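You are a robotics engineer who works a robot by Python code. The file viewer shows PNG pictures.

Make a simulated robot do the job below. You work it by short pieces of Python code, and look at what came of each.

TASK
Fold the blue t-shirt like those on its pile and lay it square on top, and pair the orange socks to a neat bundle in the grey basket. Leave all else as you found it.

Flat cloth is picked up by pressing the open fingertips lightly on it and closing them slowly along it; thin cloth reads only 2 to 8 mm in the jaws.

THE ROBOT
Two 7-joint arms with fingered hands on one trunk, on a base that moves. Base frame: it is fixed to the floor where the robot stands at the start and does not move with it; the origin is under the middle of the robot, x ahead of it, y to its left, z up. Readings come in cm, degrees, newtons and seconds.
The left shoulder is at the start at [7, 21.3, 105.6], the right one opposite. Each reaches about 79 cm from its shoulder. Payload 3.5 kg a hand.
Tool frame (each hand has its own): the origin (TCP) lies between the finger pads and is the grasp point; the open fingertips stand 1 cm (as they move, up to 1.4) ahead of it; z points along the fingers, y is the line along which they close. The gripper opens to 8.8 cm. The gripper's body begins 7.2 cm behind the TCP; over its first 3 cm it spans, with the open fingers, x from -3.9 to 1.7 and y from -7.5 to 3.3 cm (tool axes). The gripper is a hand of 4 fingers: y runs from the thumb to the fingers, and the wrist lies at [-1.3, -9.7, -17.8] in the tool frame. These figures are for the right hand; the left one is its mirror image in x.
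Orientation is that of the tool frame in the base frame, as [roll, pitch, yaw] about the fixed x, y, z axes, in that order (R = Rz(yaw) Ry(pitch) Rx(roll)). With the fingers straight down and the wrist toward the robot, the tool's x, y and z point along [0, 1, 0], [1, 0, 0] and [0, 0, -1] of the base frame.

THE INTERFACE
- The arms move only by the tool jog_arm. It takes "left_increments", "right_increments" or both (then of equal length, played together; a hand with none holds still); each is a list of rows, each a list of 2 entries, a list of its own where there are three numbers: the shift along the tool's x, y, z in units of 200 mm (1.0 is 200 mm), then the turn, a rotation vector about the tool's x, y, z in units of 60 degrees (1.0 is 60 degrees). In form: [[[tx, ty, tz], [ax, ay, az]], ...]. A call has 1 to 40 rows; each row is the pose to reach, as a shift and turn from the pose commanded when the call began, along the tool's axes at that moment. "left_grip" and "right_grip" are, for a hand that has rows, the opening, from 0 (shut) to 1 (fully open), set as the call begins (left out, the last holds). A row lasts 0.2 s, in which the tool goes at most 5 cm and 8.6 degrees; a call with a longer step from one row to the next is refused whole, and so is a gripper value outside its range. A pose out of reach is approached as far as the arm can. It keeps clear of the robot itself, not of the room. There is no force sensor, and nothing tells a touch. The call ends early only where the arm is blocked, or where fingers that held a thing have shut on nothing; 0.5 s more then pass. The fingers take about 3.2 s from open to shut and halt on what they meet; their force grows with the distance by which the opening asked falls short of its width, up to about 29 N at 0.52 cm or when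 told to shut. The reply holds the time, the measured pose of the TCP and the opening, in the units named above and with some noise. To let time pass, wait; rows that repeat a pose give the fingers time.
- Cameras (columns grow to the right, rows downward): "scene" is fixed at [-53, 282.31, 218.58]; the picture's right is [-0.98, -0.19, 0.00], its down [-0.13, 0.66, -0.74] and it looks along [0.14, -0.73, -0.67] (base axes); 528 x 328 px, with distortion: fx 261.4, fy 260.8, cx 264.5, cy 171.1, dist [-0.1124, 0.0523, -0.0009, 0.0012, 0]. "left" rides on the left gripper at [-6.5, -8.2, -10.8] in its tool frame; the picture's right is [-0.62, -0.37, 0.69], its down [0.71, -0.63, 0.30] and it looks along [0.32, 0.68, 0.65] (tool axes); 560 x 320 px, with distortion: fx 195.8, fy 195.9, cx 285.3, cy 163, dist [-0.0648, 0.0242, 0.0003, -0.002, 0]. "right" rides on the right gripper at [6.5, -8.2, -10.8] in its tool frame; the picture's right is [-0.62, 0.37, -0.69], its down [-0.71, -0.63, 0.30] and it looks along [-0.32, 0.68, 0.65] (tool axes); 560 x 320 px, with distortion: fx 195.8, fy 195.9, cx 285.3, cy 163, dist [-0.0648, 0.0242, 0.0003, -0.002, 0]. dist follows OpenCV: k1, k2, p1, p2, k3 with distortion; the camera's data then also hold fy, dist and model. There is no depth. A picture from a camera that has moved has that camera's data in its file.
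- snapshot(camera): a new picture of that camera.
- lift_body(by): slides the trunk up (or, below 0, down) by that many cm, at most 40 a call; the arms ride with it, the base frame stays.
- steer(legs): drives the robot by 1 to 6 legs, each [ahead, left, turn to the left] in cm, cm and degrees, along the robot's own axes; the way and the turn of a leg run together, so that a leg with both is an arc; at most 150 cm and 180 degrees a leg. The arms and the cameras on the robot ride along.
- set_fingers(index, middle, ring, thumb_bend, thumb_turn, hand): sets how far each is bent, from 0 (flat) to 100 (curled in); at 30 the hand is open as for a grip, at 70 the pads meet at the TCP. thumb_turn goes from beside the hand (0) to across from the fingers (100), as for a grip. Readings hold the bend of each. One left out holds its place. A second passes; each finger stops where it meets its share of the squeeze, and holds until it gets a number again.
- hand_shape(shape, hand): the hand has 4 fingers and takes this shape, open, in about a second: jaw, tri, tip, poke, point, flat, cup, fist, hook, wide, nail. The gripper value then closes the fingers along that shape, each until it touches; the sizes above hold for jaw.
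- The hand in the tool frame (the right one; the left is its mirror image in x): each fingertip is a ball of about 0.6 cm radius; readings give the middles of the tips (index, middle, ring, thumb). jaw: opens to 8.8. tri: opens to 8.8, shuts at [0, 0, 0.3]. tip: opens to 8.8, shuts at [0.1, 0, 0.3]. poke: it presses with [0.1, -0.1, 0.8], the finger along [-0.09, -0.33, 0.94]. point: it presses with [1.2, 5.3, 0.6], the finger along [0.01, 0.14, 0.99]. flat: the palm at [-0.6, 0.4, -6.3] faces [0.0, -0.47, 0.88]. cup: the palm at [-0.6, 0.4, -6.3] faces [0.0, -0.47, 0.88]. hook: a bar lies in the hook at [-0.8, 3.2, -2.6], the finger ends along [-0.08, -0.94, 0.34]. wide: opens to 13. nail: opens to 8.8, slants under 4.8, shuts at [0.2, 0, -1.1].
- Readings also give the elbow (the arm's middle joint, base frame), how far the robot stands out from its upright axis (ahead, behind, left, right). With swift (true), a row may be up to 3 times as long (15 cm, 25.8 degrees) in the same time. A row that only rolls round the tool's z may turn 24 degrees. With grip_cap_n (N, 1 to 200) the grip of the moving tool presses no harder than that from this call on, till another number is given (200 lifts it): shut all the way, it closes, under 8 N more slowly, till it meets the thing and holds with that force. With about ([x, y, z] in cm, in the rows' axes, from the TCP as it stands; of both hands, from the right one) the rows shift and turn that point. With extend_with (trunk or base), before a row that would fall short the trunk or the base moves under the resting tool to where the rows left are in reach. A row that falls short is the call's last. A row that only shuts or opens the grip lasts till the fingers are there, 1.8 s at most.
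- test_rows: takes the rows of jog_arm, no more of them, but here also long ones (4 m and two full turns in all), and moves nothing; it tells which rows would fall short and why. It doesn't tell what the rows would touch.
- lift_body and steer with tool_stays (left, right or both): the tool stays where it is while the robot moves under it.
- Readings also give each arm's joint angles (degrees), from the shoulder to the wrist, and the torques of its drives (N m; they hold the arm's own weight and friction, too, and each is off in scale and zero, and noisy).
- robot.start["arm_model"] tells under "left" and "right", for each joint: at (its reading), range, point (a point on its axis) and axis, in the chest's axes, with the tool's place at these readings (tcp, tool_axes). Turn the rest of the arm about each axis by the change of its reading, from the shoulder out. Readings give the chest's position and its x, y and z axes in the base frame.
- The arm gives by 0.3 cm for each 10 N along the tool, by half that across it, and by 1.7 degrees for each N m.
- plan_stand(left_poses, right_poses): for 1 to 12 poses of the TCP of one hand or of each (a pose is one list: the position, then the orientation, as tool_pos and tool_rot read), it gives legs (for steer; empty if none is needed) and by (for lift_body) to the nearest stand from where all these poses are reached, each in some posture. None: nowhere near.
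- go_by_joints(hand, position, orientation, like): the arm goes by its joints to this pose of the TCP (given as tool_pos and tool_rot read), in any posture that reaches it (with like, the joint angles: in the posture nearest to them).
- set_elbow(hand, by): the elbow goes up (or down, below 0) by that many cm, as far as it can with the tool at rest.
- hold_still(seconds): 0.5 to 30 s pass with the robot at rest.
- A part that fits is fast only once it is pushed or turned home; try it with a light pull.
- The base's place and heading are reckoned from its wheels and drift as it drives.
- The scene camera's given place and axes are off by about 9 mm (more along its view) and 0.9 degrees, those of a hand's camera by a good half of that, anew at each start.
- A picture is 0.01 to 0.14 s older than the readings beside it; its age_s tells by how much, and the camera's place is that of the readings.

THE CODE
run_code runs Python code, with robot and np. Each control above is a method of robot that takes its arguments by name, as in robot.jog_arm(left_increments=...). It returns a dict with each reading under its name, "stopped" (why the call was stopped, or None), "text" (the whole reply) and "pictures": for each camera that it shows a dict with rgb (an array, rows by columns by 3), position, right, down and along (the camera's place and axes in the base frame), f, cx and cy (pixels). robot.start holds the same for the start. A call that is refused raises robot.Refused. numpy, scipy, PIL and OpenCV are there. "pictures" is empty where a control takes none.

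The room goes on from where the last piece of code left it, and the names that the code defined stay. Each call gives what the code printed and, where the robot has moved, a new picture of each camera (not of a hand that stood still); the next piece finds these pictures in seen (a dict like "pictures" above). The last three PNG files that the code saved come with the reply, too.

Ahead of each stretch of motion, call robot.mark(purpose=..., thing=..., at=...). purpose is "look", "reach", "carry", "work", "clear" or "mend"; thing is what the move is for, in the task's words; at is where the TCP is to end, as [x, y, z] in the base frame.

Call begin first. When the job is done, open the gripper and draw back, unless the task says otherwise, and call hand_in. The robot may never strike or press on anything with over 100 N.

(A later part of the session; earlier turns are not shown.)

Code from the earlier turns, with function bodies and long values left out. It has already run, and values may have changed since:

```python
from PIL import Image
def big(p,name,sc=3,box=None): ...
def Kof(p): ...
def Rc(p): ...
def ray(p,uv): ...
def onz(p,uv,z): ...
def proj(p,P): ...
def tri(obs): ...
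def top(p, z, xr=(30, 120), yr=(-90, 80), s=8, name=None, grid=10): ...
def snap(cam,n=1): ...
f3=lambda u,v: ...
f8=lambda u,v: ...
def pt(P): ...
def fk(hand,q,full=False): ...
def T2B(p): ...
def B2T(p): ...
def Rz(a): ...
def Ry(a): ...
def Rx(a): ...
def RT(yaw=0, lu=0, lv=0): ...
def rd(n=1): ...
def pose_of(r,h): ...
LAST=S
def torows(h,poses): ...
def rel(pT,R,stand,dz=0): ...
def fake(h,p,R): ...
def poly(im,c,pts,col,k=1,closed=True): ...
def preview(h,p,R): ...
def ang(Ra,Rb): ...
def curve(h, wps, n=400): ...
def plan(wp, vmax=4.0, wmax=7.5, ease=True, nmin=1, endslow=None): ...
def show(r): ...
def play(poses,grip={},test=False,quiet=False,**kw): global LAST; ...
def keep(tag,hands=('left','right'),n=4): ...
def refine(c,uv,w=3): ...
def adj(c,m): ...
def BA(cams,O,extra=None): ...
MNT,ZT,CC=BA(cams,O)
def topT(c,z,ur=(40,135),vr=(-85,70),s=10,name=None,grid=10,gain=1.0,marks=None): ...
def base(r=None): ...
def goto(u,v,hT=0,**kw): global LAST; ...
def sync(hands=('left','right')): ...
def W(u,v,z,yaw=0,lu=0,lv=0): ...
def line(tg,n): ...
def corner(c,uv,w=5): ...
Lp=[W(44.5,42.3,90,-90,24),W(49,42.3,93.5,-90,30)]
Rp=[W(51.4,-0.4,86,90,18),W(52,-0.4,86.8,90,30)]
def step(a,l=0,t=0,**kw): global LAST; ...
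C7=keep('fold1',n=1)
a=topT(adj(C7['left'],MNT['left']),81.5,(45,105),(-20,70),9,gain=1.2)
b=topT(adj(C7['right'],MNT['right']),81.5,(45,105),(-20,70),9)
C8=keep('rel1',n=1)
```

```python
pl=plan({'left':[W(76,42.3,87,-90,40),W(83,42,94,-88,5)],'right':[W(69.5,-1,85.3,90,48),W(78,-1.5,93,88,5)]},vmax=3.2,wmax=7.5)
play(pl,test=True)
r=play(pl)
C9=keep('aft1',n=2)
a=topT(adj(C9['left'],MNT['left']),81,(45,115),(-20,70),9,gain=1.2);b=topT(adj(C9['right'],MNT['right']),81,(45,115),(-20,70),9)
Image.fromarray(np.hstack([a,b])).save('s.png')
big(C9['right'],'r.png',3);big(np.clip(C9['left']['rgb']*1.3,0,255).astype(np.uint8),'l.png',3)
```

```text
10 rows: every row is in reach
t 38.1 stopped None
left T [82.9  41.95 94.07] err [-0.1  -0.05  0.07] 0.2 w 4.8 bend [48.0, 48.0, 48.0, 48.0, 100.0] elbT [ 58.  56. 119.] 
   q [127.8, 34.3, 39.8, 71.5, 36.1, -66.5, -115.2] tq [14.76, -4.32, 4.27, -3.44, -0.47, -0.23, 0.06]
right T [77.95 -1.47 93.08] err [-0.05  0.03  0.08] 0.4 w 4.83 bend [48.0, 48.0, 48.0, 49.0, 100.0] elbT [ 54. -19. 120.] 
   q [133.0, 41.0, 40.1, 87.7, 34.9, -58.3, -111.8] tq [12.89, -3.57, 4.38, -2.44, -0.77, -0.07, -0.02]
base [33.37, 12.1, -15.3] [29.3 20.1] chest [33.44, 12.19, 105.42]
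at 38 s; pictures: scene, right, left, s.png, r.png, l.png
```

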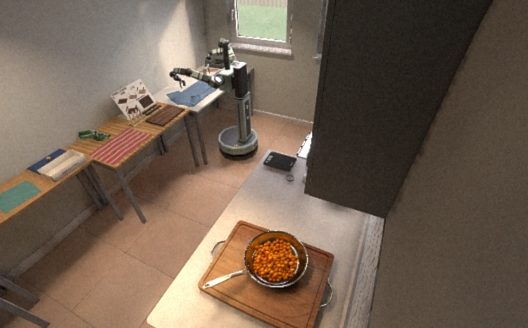

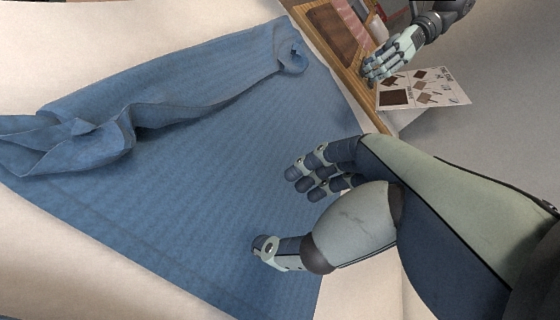

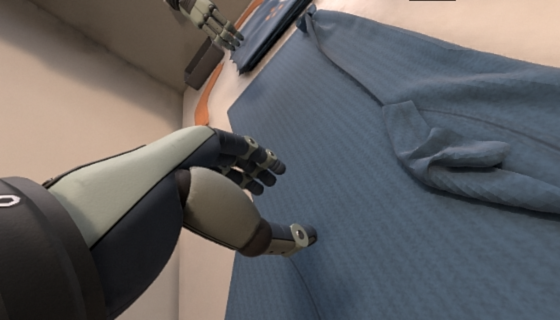

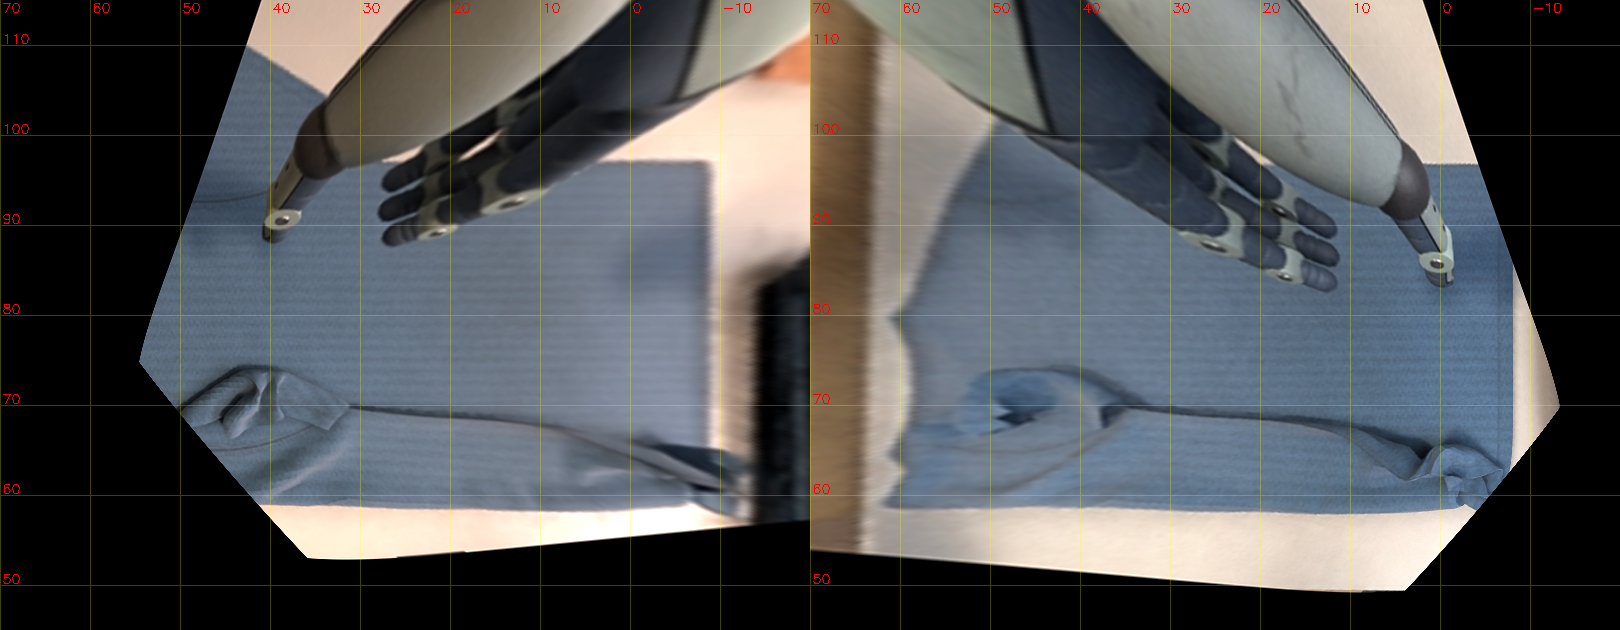

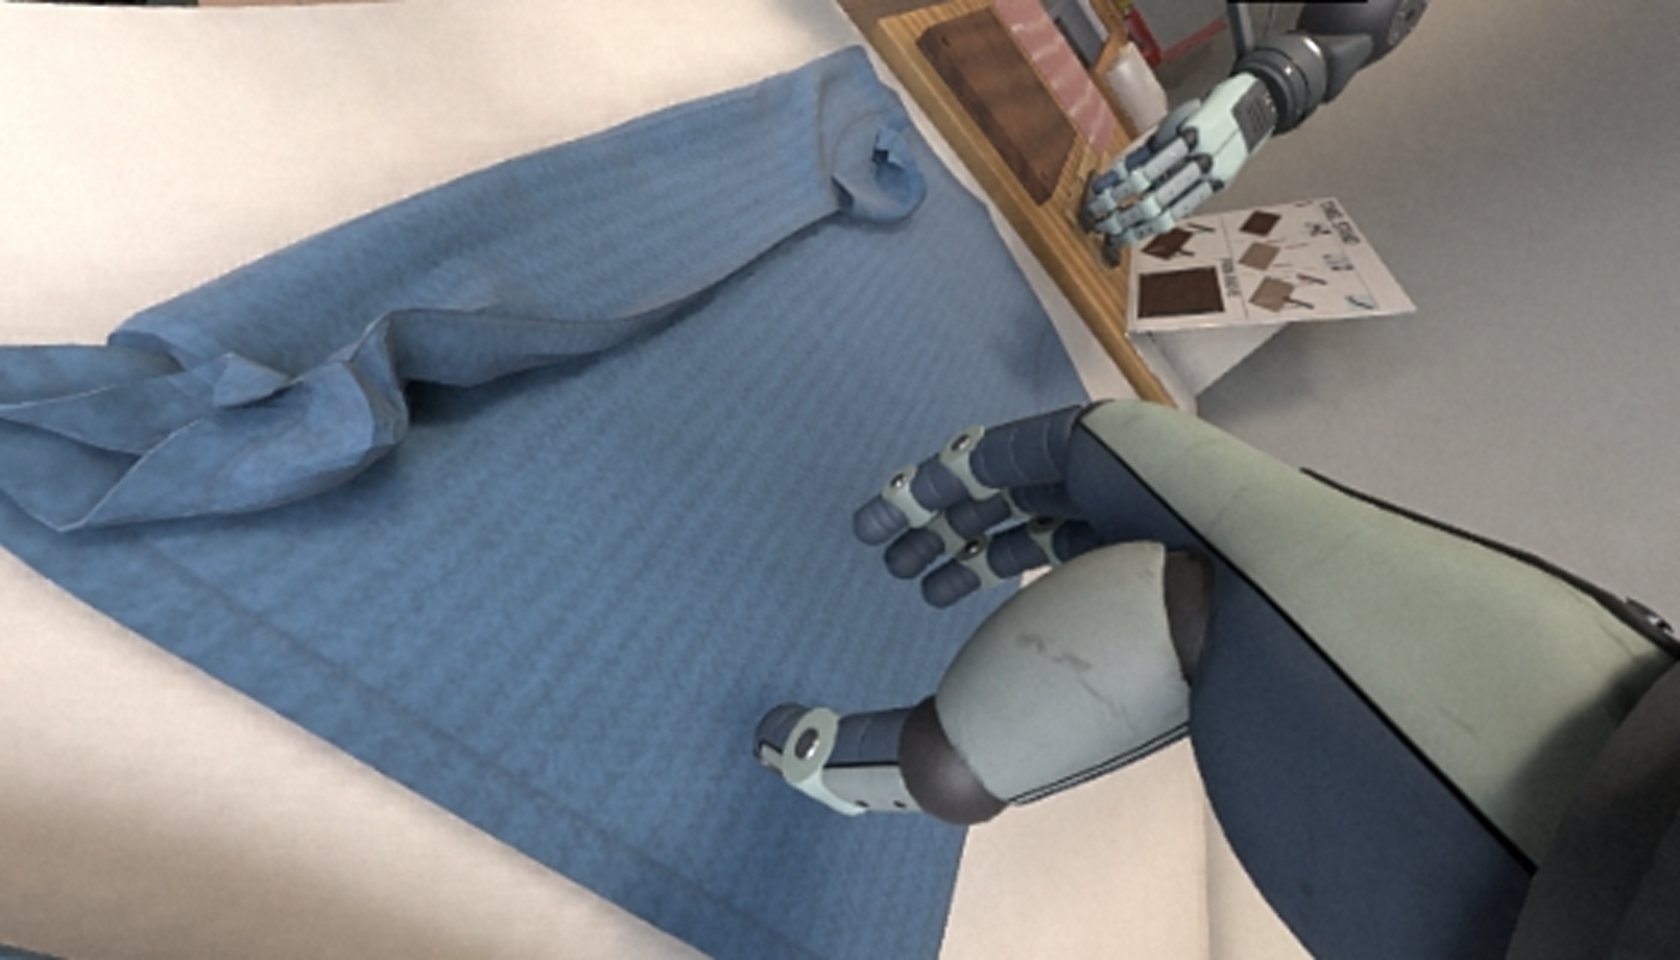

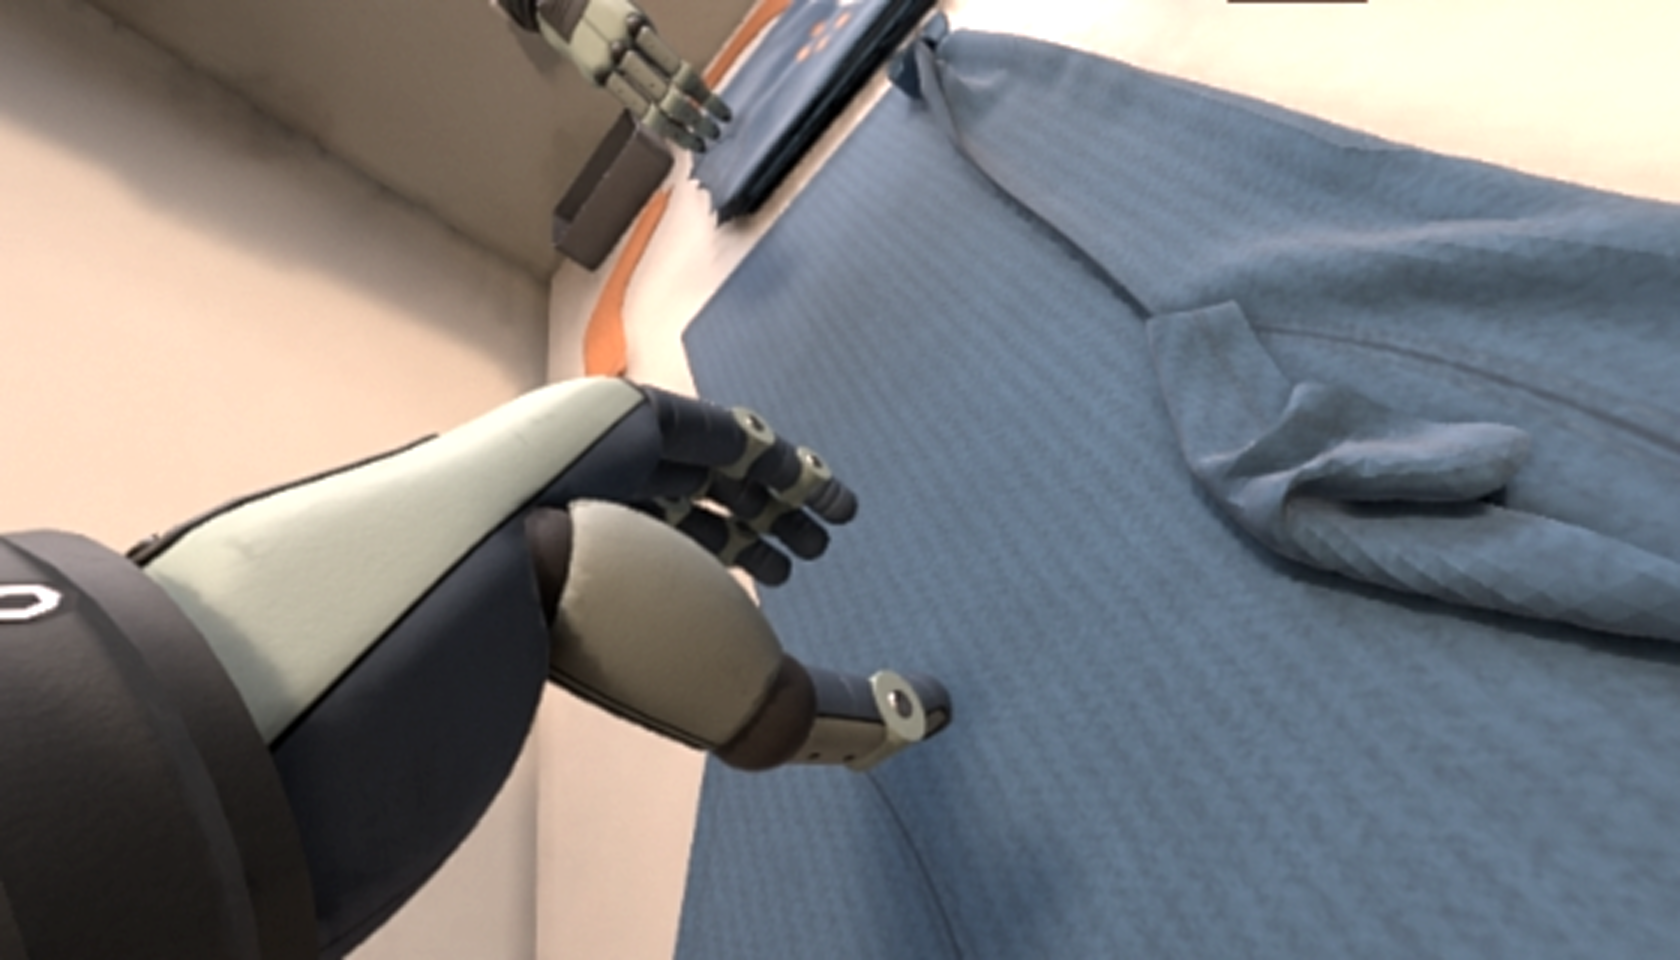

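```python
def A(C,h): return adj(C[h],MNT[h])
def t2(*o):
    X,e=tri([(c,f3(*uv)) for c,uv in o]);print(B2T(X).round(1),e);return B2T(X)
t2((A(C9,'left'),(1528,440)),(A(C8,'left'),(1098,660)))
t2((A(C9,'left'),(1300,383)),(A(C8,'left'),(940,532)))
t2((A(C9,'left'),(1233,301)),(A(C8,'left'),(917,460)))
t2((A(C9,'right'),(230,353)),(A(C8,'right'),(722,640)))
t2((A(C9,'right'),(215,405)),(A(C8,'right'),(728,692)))
t2((A(C9,'right'),(72,530)),(A(C8,'right'),(686,883)))
t2((A(C9,'right'),(387,312)),(A(C8,'right'),(815,530)))
for su in (42,44):
  d=su-29.3
  Lp=[W(106-d,43.5,85,-80,-5),W(106-d,43.5,81.2,-80,-5),W(101-d,43.5,92,-85,-20),W(86-d,43.5,98,-90,-35),W(74-d,43.5,92,-90,-45),W(68-d,43.5,86,-90,-50)]
  Rp=[W(94.5-d,-4.5,85,90),W(94.5-d,-4.5,81.2,90),W(93-d,-4.5,86,90,-20),W(86-d,-4.5,88.5,90,-35),W(81-d,-4.5,86.5,90,-45),W(78.5-d,-4.5,84,90,-55)]
  play({'left':Lp,'right':Rp},test=True)
```

```text
[66.9 44.8 81.8] [array([-0.4, -0. ]), array([0.2, 0.1])]
[69.4 39.3 82.9] [array([-1.4,  0.4]), array([1.3, 0.2])]
[67.4 33.7 81.1] [array([-0.4,  0.1]), array([0.3, 0.1])]
[61.3 -1.2 82.2] [array([2.3, 0.4]), array([-1.5,  0.4])]
[62.3 -2.6 82. ] [array([2.2, 0.3]), array([-1.5,  0.5])]
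[60.7 -6.2 75. ] [array([ 0.3, -0.1]), array([-0.1,  0.2])]
[63.3  2.  84.3] [array([2.2, 1.1]), array([-2.1,  0. ])]
6 rows: left hand would fall short: row 5, 6 (row 5: joint 4 at its end (1 is at the shoulder); short by 6.5 cm and 5.0 degrees; the last pose is in reach with the trunk moved by 15.0 cm; with extend_with the robot looks for a place from which the rows are in reach)
right hand would fall short: row 6 (row 6: joint 4 at its end (1 is at the shoulder); short by 1.5 cm and 4.0 degrees; the last pose is in reach with the trunk moved by 5.0 cm; with extend_with the robot looks for a place from which the rows are in reach)
6 rows: left hand would fall short: row 5, 6 (row 5: joint 4 at its end (1 is at the shoulder); short by 8.2 cm and 6.0 degrees; the last pose is in reach with the trunk moved by 15.0 cm; with extend_with the robot looks for a place from which the rows are in reach)
right hand would fall short: row 6 (row 6: joint 4 at its end (1 is at the shoulder); short by 3.6 cm and 10.0 degrees; the last pose is in reach with the trunk moved by 5.0 cm; with extend_with the robot looks for a place from which the rows are in reach)
at 38 s; pictures: scene
```

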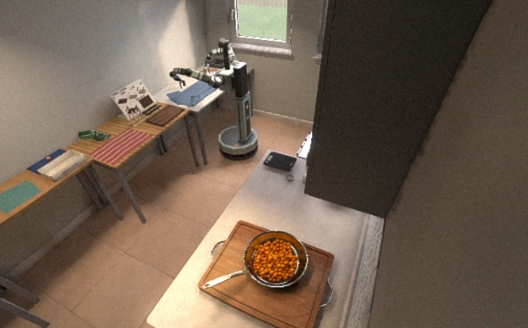

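```python
robot.mark(purpose='reach',thing='blue t-shirt, far sleeve and hem corner',at=T2B([105.5,43.8,83.5]).tolist())
r=step(12.5,0.2,0.8)
pl=plan({'left':[W(103,43.4,88,-83,-3),W(105.5,43.8,83.6,-82,-3)],'right':[W(94,-3.5,87.5,90),W(95.2,-4.1,83.6,90)]},vmax=3.5)
r=play(pl,test=True)
if 'every row' in r['text']:
    r=play(pl,grip={'left':0.45,'right':0.45})
    print(r['left_fingertips'],r['right_fingertips'])
    C10=keep('hover2',n=2)
    def tipsT(h): 
        p,R=pose_of(LAST,h);return B2T(np.array(LAST[h+'_fingertips'])@R.T+p)
    a=topT(A(C10,'left'),81,(85,120),(25,60),20,gain=1.2,marks=tipsT('left'),grid=5);b=topT(A(C10,'right'),81,(75,110),(-15,20),20,marks=tipsT('right'),grid=5)
    Image.fromarray(np.hstack([a,b])).save('s.png')
```

```text
t 40.1 stopped None
left T [94.99 42.87 94.08] err [0. 0. 0.] 0.0 w 4.8 bend [48.0, 48.0, 48.0, 48.0, 100.0] elbT [ 70.  57. 119.] 
   q [127.8, 34.3, 39.8, 71.6, 36.2, -66.5, -115.2] tq [14.77, -3.21, 4.69, -2.96, -0.51, -0.08, 0.05]
right T [90.7  -0.61 93.1 ] err [0. 0. 0.] 0.0 w 4.83 bend [48.0, 48.0, 48.0, 49.0, 100.0] elbT [ 67. -19. 120.] 
   q [133.1, 41.1, 40.0, 87.8, 34.9, -58.3, -111.7] tq [12.9, -3.55, 4.26, -2.35, -0.59, -0.1, -0.06]
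base [45.27, 9.32, -14.5] [41.5 20.4] chest [45.54, 9.15, 105.4]
7 rows: every row is in reach
t 42.1 stopped None
left T [105.54  43.82  83.59] err [ 0.04  0.02 -0.01] 0.2 w 3.99 bend [52.0, 52.0, 52.0, 52.0, 100.0] elbT [ 76.  52. 109.] 
   q [102.2, 23.4, 41.3, 38.3, 19.3, -66.8, -113.4] tq [17.81, -0.68, 3.16, -3.33, -0.58, 0.01, 0.02]
right T [95.21 -4.11 83.51] err [ 0.01 -0.01 -0.09] 0.1 w 4.02 bend [52.0, 52.0, 52.0, 52.0, 100.0] elbT [ 71. -18. 115.] 
   q [118.6, 39.6, 36.0, 76.7, 23.7, -54.9, -119.9] tq [14.51, -3.43, 4.01, -2.3, -0.61, -0.17, 0.02]
base [45.27, 9.32, -14.5] [41.5 20.4] chest [45.6, 9.1, 105.41]
[[-0.47, 2.61, 0.22], [0.87, 2.6, 0.29], [2.28, 2.72, -0.02], [0.02, -2.69, 0.21]] [[0.51, 2.57, 0.28], [-0.94, 2.56, 0.35], [-2.39, 2.59, 0.02], [0.01, -2.59, 0.18]]
at 42 s; pictures: scene, right, left, s.png
```

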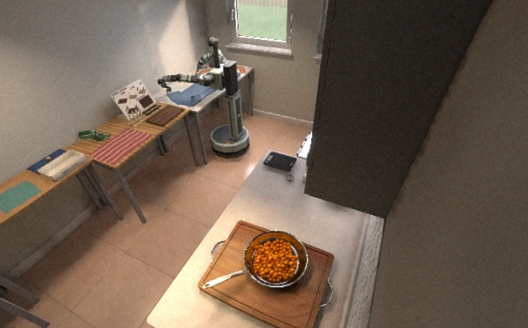

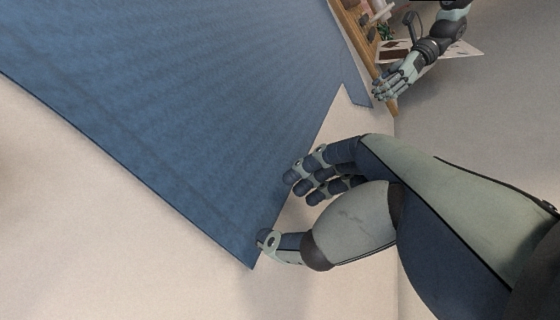

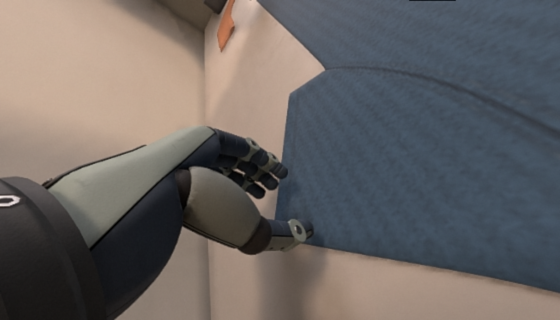

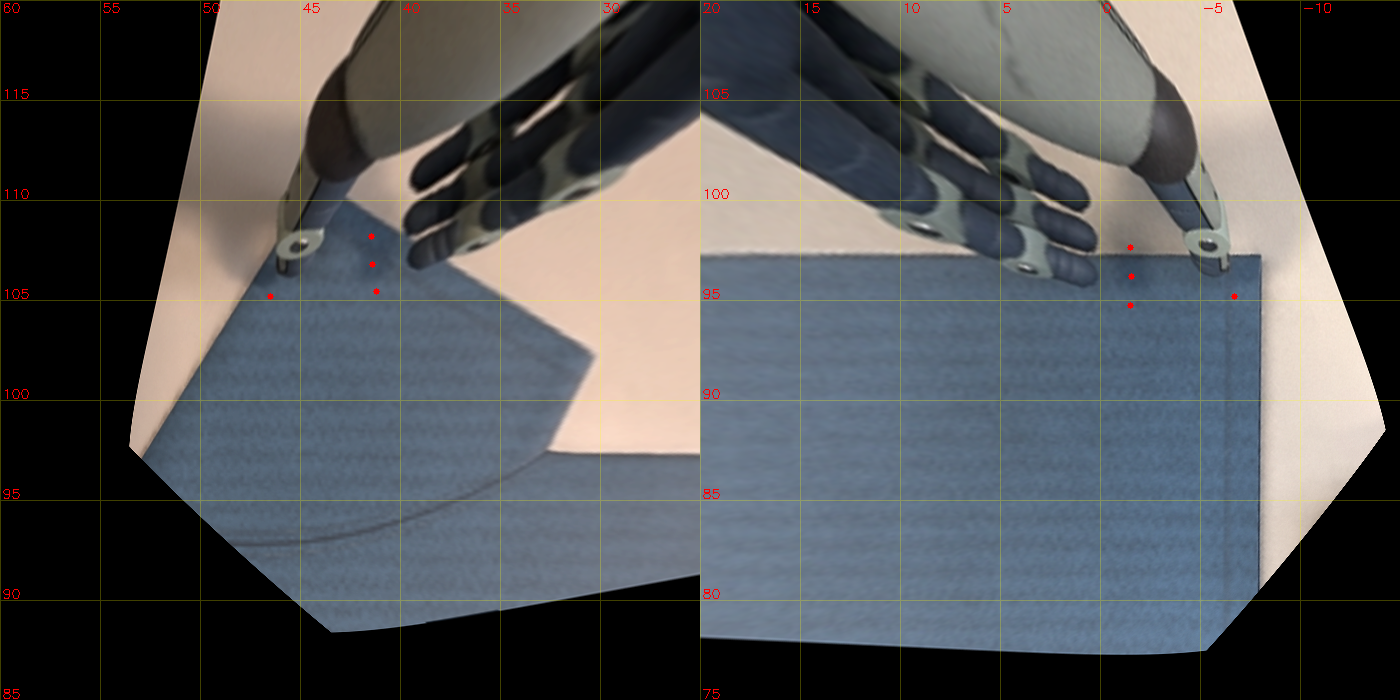

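```python
r=play(line({'left':W(106.3,43.1,81.15,-82,-3),'right':W(95.7,-4.4,81.15,90)},[0.35,0.65,0.87,1.0]))
```

```text
t 43.2 stopped None
left T [106.43  43.16  81.34] err [0.13 0.06 0.19] 0.1 w 3.99 bend [53.0, 52.0, 52.0, 52.0, 100.0] elbT [ 77.  50. 106.] 
   q [96.3, 19.6, 41.2, 29.4, 15.7, -69.3, -111.5] tq [16.29, -1.06, 2.1, -3.44, -0.62, 0.07, 0.05]
right T [95.69 -4.36 81.36] err [-0.01  0.04  0.21] 0.2 w 4.02 bend [52.0, 52.0, 52.0, 51.0, 100.0] elbT [ 71. -18. 113.] 
   q [114.8, 38.8, 35.9, 73.9, 21.4, -54.6, -120.5] tq [11.84, -3.04, 2.84, -2.11, -0.39, 0.11, -0.05]
base [45.27, 9.32, -14.5] [41.5 20.4] chest [45.48, 9.18, 105.45]
at 43 s; pictures: scene, right, left
```

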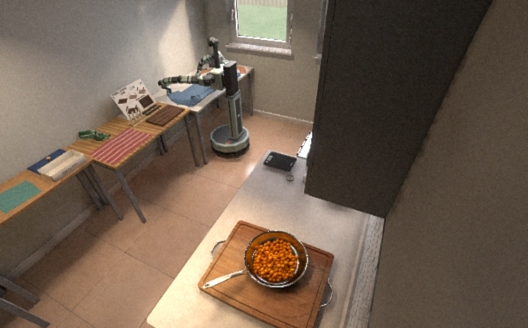

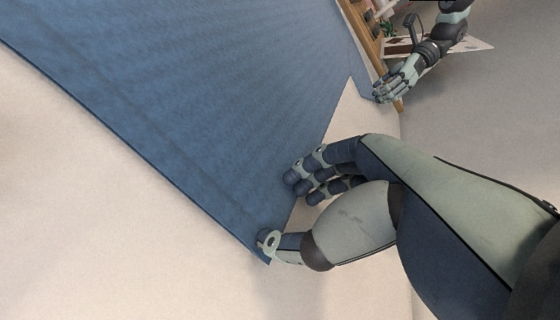

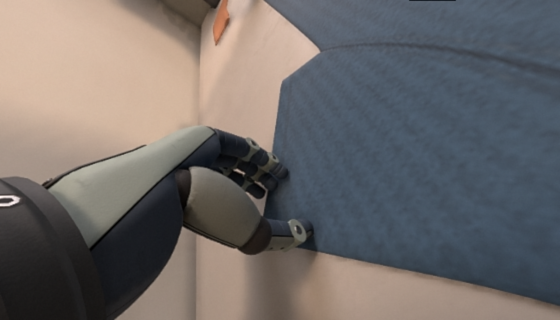

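```python
r=play(line({'left':W(106.3,43.1,81.2,-82,-3),'right':W(95.7,-3.8,81.2,90)},8),grip={'left':0,'right':0})
print(r['left_fingertips'],r['right_fingertips'])
robot.mark(purpose='work',thing='blue t-shirt, far side',at=T2B([68,43,85]).tolist())
r=play(line({'left':W(105.3,43.1,85,-83,-8),'right':W(94.9,-3.8,84,90,-8)},[0.15,0.4,0.7,1.0]))
C11=keep('lift2',n=1)
big(C11['right'],'r.png',3);big(np.clip(C11['left']['rgb']*1.3,0,255).astype(np.uint8),'l.png',3)
```

```text
t 47.1 stopped None
left T [106.45  43.1   81.45] err [ 0.15 -0.    0.25] 0.1 w 0.0 bend [70.0, 70.0, 72.0, 70.0, 100.0] elbT [ 77.  50. 106.] 
   q [96.3, 19.5, 41.2, 29.3, 15.7, -69.4, -111.4] tq [15.14, -0.39, 1.82, -3.09, -0.35, 0.36, 0.0]
right T [95.81 -3.85 81.45] err [ 0.11 -0.05  0.25] 0.3 w 0.0 bend [68.0, 70.0, 72.0, 70.0, 100.0] elbT [ 72. -18. 113.] 
   q [114.7, 38.3, 36.3, 74.1, 21.4, -54.1, -119.8] tq [11.49, -3.25, 3.05, -1.18, -0.5, 0.14, -0.07]
base [45.27, 9.32, -14.5] [41.5 20.4] chest [45.43, 9.15, 105.43]
[[-0.53, 0.21, 0.36], [0.97, 0.32, 0.51], [2.36, -0.19, 0.02], [0.05, -0.93, 0.29]] [[0.47, 0.47, 0.39], [-1.03, 0.45, 0.43], [-2.31, -0.27, 0.11], [-0.12, -0.87, 0.23]]
t 48.5 stopped None
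left T [105.34  43.15  85.03] err [0.04 0.05 0.03] 0.2 w 0.0 bend [69.0, 71.0, 72.0, 73.0, 100.0] elbT [ 75.  54. 112.] 
   q [107.6, 27.9, 42.4, 50.4, 18.9, -57.9, -115.0] tq [16.26, -2.34, 3.79, -3.41, -0.73, 0.02, 0.04]
right T [94.92 -3.75 83.98] err [ 0.02  0.05 -0.02] 0.2 w 0.0 bend [68.0, 70.0, 72.0, 70.0, 100.0] elbT [ 68. -21. 115.] 
   q [122.0, 45.2, 37.3, 86.0, 23.5, -44.5, -123.2] tq [13.18, -4.04, 4.39, -2.26, -0.71, -0.18, 0.0]
base [45.27, 9.32, -14.5] [41.5 20.4] chest [45.55, 9.14, 105.45]
at 49 s; pictures: scene, right, left, r.png, l.png
```

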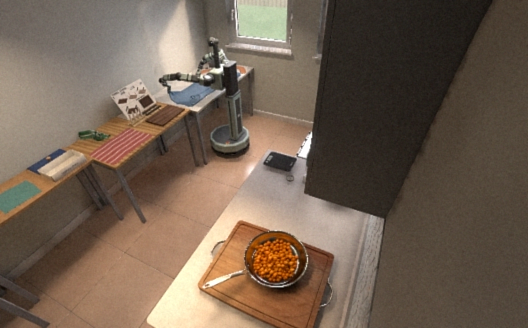

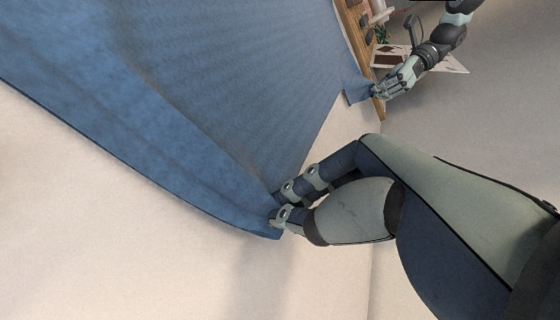

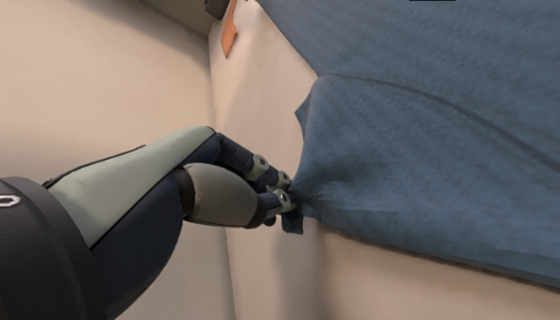

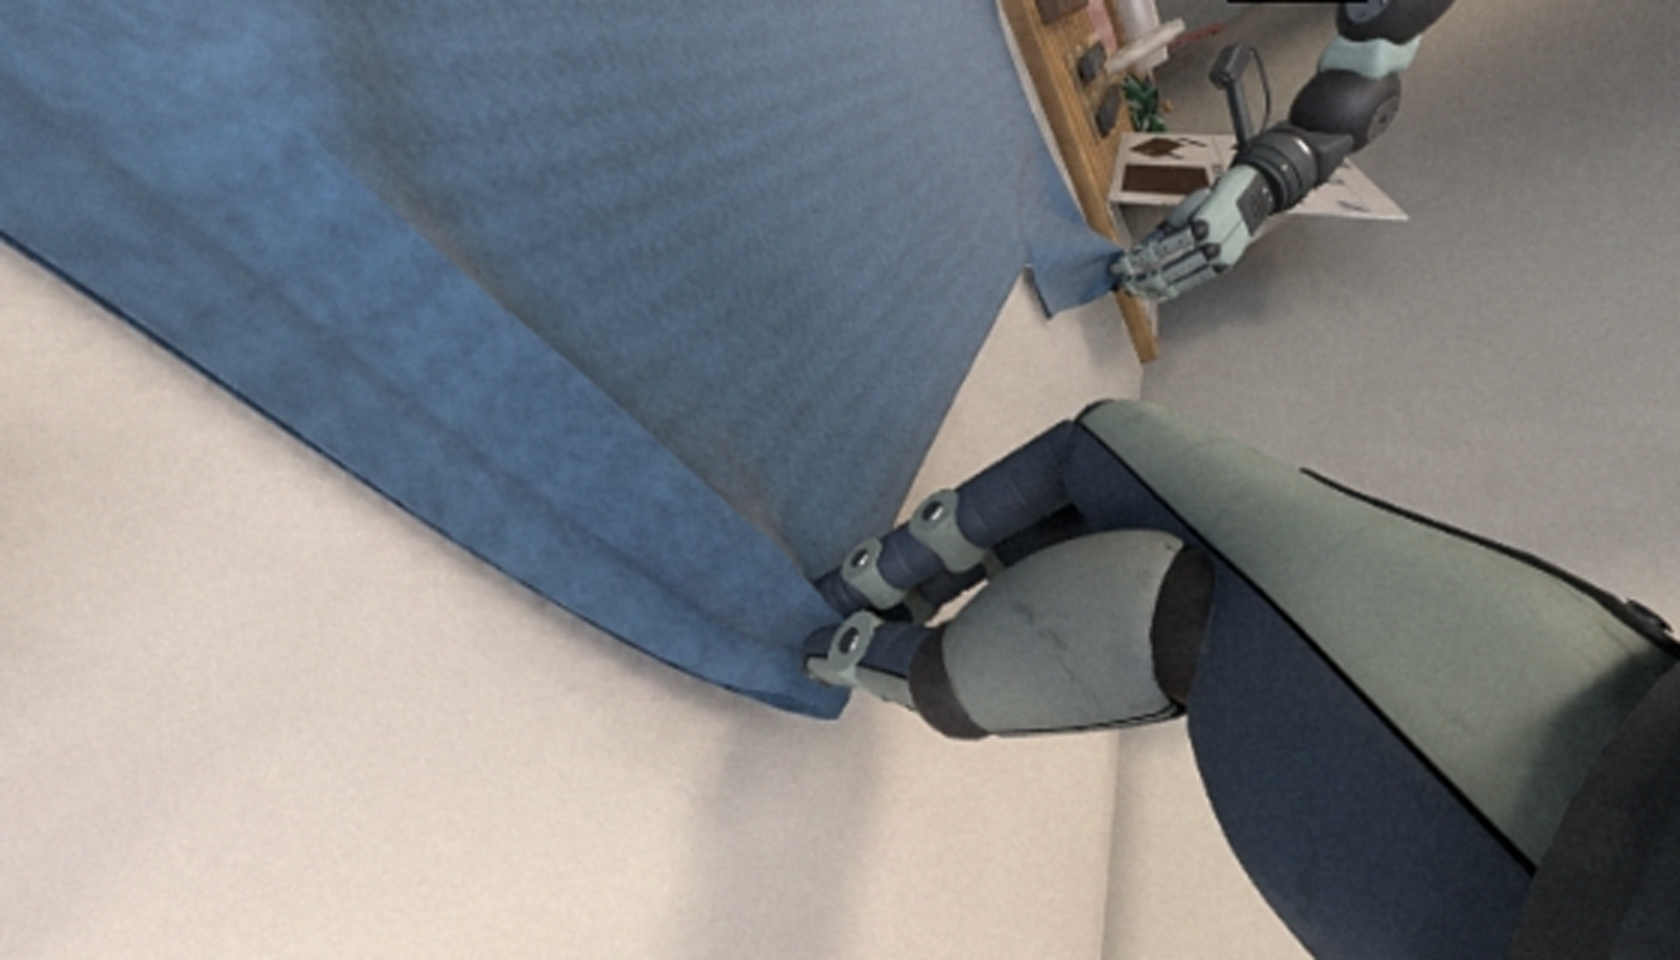

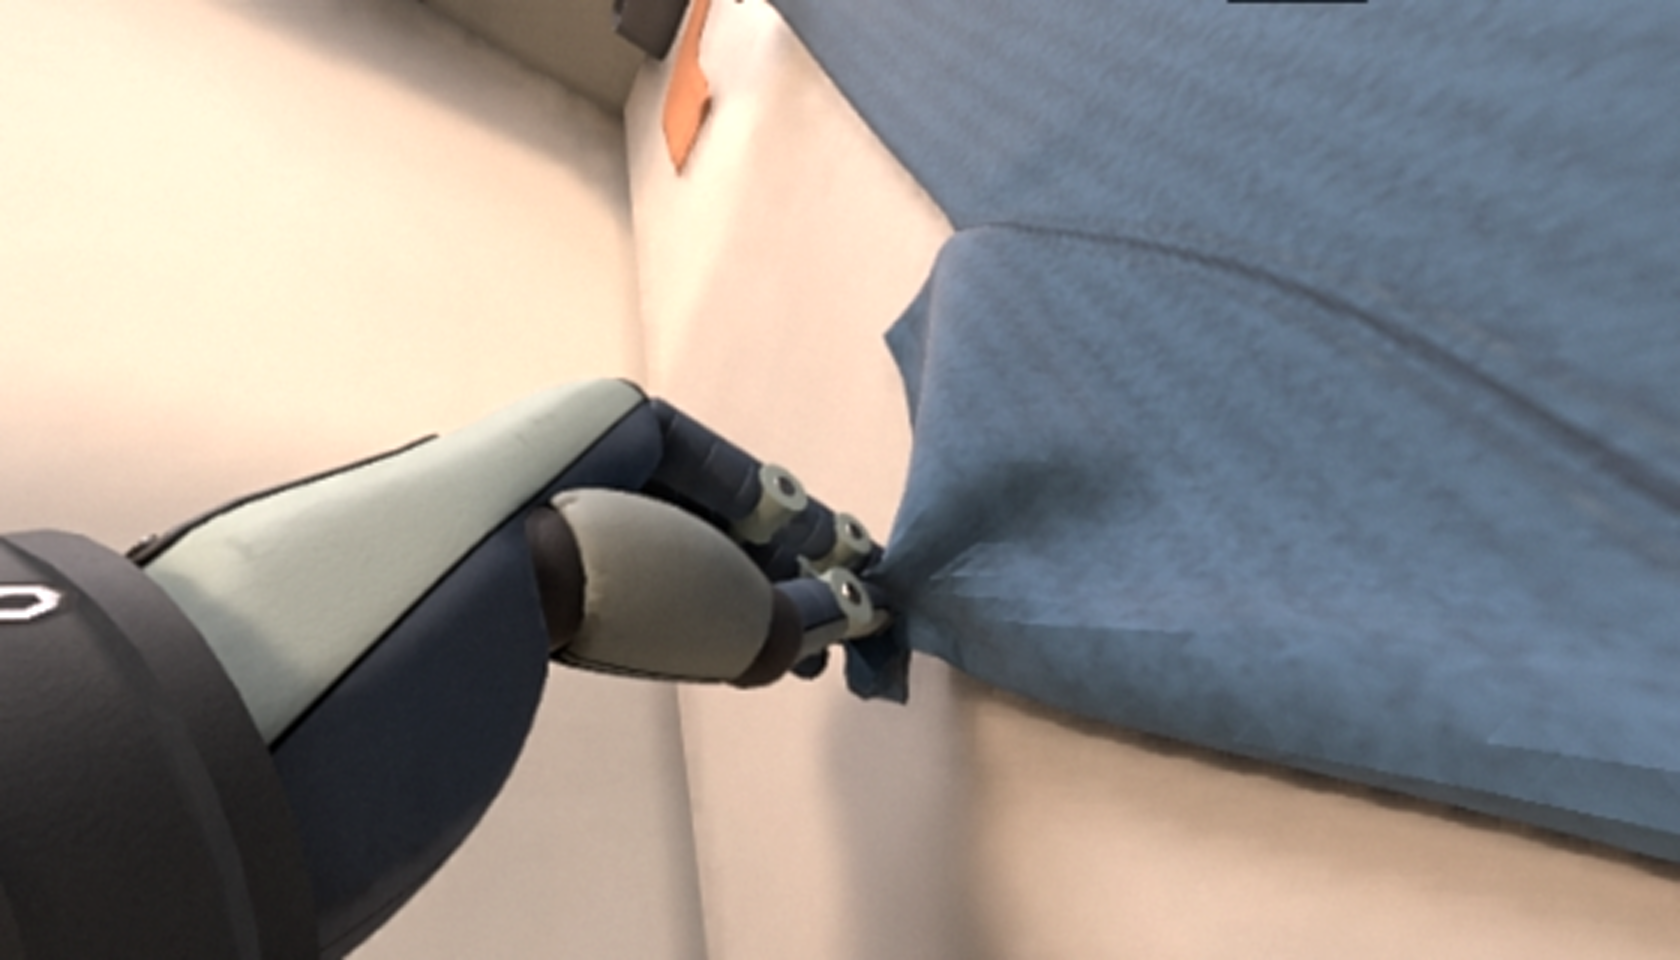

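```python
Lp=[W(102.5,43.1,90.5,-85,-18),W(97,43.1,95.3,-88,-28)];Rp=[W(94.2,-4,85.3,90,-18),W(93,-4.3,86.4,90,-28)]
r=play({'left':Lp+[W(76+12,43.1,92.5,-90,-40),W(68+12,43.1,85,-90,-50)],'right':Rp+[W(79.5+12,-4.6,85.5,90,-36),W(78+12,-4.8,84.2,90,-42)]},test=True)
if 'every row' in r['text']:
    r=play(plan({'left':Lp,'right':Rp},vmax=2.8,wmax=6),quiet=True)
    r=step(-12)
    r=play(plan({'left':[W(76.5,43.1,92,-90,-40),W(70.5,43.1,86,-90,-48)],'right':[W(80,-4.6,85.6,90,-36),W(79,-4.8,84.6,90,-42)]},vmax=2.8,wmax=6))
    C12=keep('fold2',n=1)
    a=topT(A(C12,'left'),81.3,(45,105),(-20,70),9,gain=1.2);b=topT(A(C12,'right'),81.3,(45,105),(-20,70),9)
    Image.fromarray(np.hstack([a,b])).save('s.png')
    big(C12['right'],'r.png',3);big(np.clip(C12['left']['rgb']*1.3,0,255).astype(np.uint8),'l.png',3)
```

```text
4 rows: left hand would fall short: row 4 (row 4: joint 4 at its end (1 is at the shoulder); short by 0.8 cm and 1.0 degrees; the last pose is in reach with the trunk moved by 5.0 cm; with extend_with the robot looks for a place from which the rows are in reach)
at 52 s; pictures: scene
```

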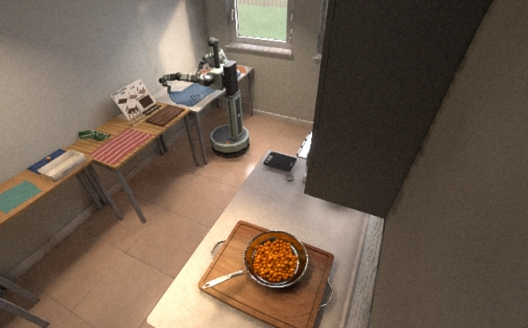

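```python
Lp=[W(102.5,43.1,90.5,-85,-18),W(97.5,43.1,95,-88,-28)];Rp=[W(94.3,-4,85.3,90,-18),W(93.3,-4.3,86.2,90,-28)]
r=play(plan({'left':Lp,'right':Rp},vmax=2.8,wmax=6),quiet=True)
r=step(-13)
r=play(plan({'left':[W(76.5,43.1,92,-90,-39),W(70.5,43.1,86,-90,-46)],'right':[W(79.7,-4.6,85.5,90,-36),W(79,-4.8,84.6,90,-42)]},vmax=2.8,wmax=6))
C12=keep('fold2',n=1)
a=topT(A(C12,'left'),81.3,(45,105),(-20,70),9,gain=1.2);b=topT(A(C12,'right'),81.3,(45,105),(-20,70),9)
Image.fromarray(np.hstack([a,b])).save('s.png')
big(C12['right'],'r.png',3);big(np.clip(C12['left']['rgb']*1.3,0,255).astype(np.uint8),'l.png',3)
```

```text
t 55.7 stopped None
left T [84.13 42.91 94.97] err [0. 0. 0.] 0.0 w 0.0 bend [69.0, 71.0, 72.0, 71.0, 100.0] elbT [ 50.  64. 118.] 
   q [134.8, 52.2, 44.0, 96.3, 27.2, -31.6, -126.0] tq [11.53, -6.11, 5.98, -2.62, -1.05, 0.07, 0.02]
right T [79.86 -4.49 86.14] err [0. 0. 0.] 0.0 w 0.0 bend [68.0, 70.0, 72.0, 70.0, 100.0] elbT [ 48. -26. 115.] 
   q [133.4, 59.8, 33.0, 106.7, 20.1, -23.1, -133.8] tq [9.91, -5.79, 5.4, -1.5, -1.07, 0.0, -0.01]
base [31.87, 12.52, -14.8] [27.7 20.1] chest [32.44, 12.49, 105.5]
t 58.0 stopped None
left T [70.47 43.1  86.04] err [-0.03 -0.    0.04] 0.1 w 0.0 bend [69.0, 72.0, 72.0, 71.0, 100.0] elbT [ 37.  71. 104.] 
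   q [145.3, 93.5, 30.6, 137.4, 32.8, 2.1, -154.5] tq [5.33, -8.85, 5.42, 0.35, -1.08, 0.0, 0.07]
right T [78.94 -4.78 84.61] err [-0.06  0.02  0.01] 0.1 w 0.0 bend [68.0, 70.0, 72.0, 70.0, 100.0] elbT [ 45. -28. 112.] 
   q [133.3, 69.3, 28.9, 115.9, 12.7, -9.4, -147.9] tq [8.32, -5.43, 5.19, -0.66, -1.27, 0.03, -0.07]
base [31.87, 12.53, -14.8] [27.7 20.1] chest [32.32, 12.55, 105.5]
at 59 s; pictures: scene, right, left, s.png, r.png, l.png
```

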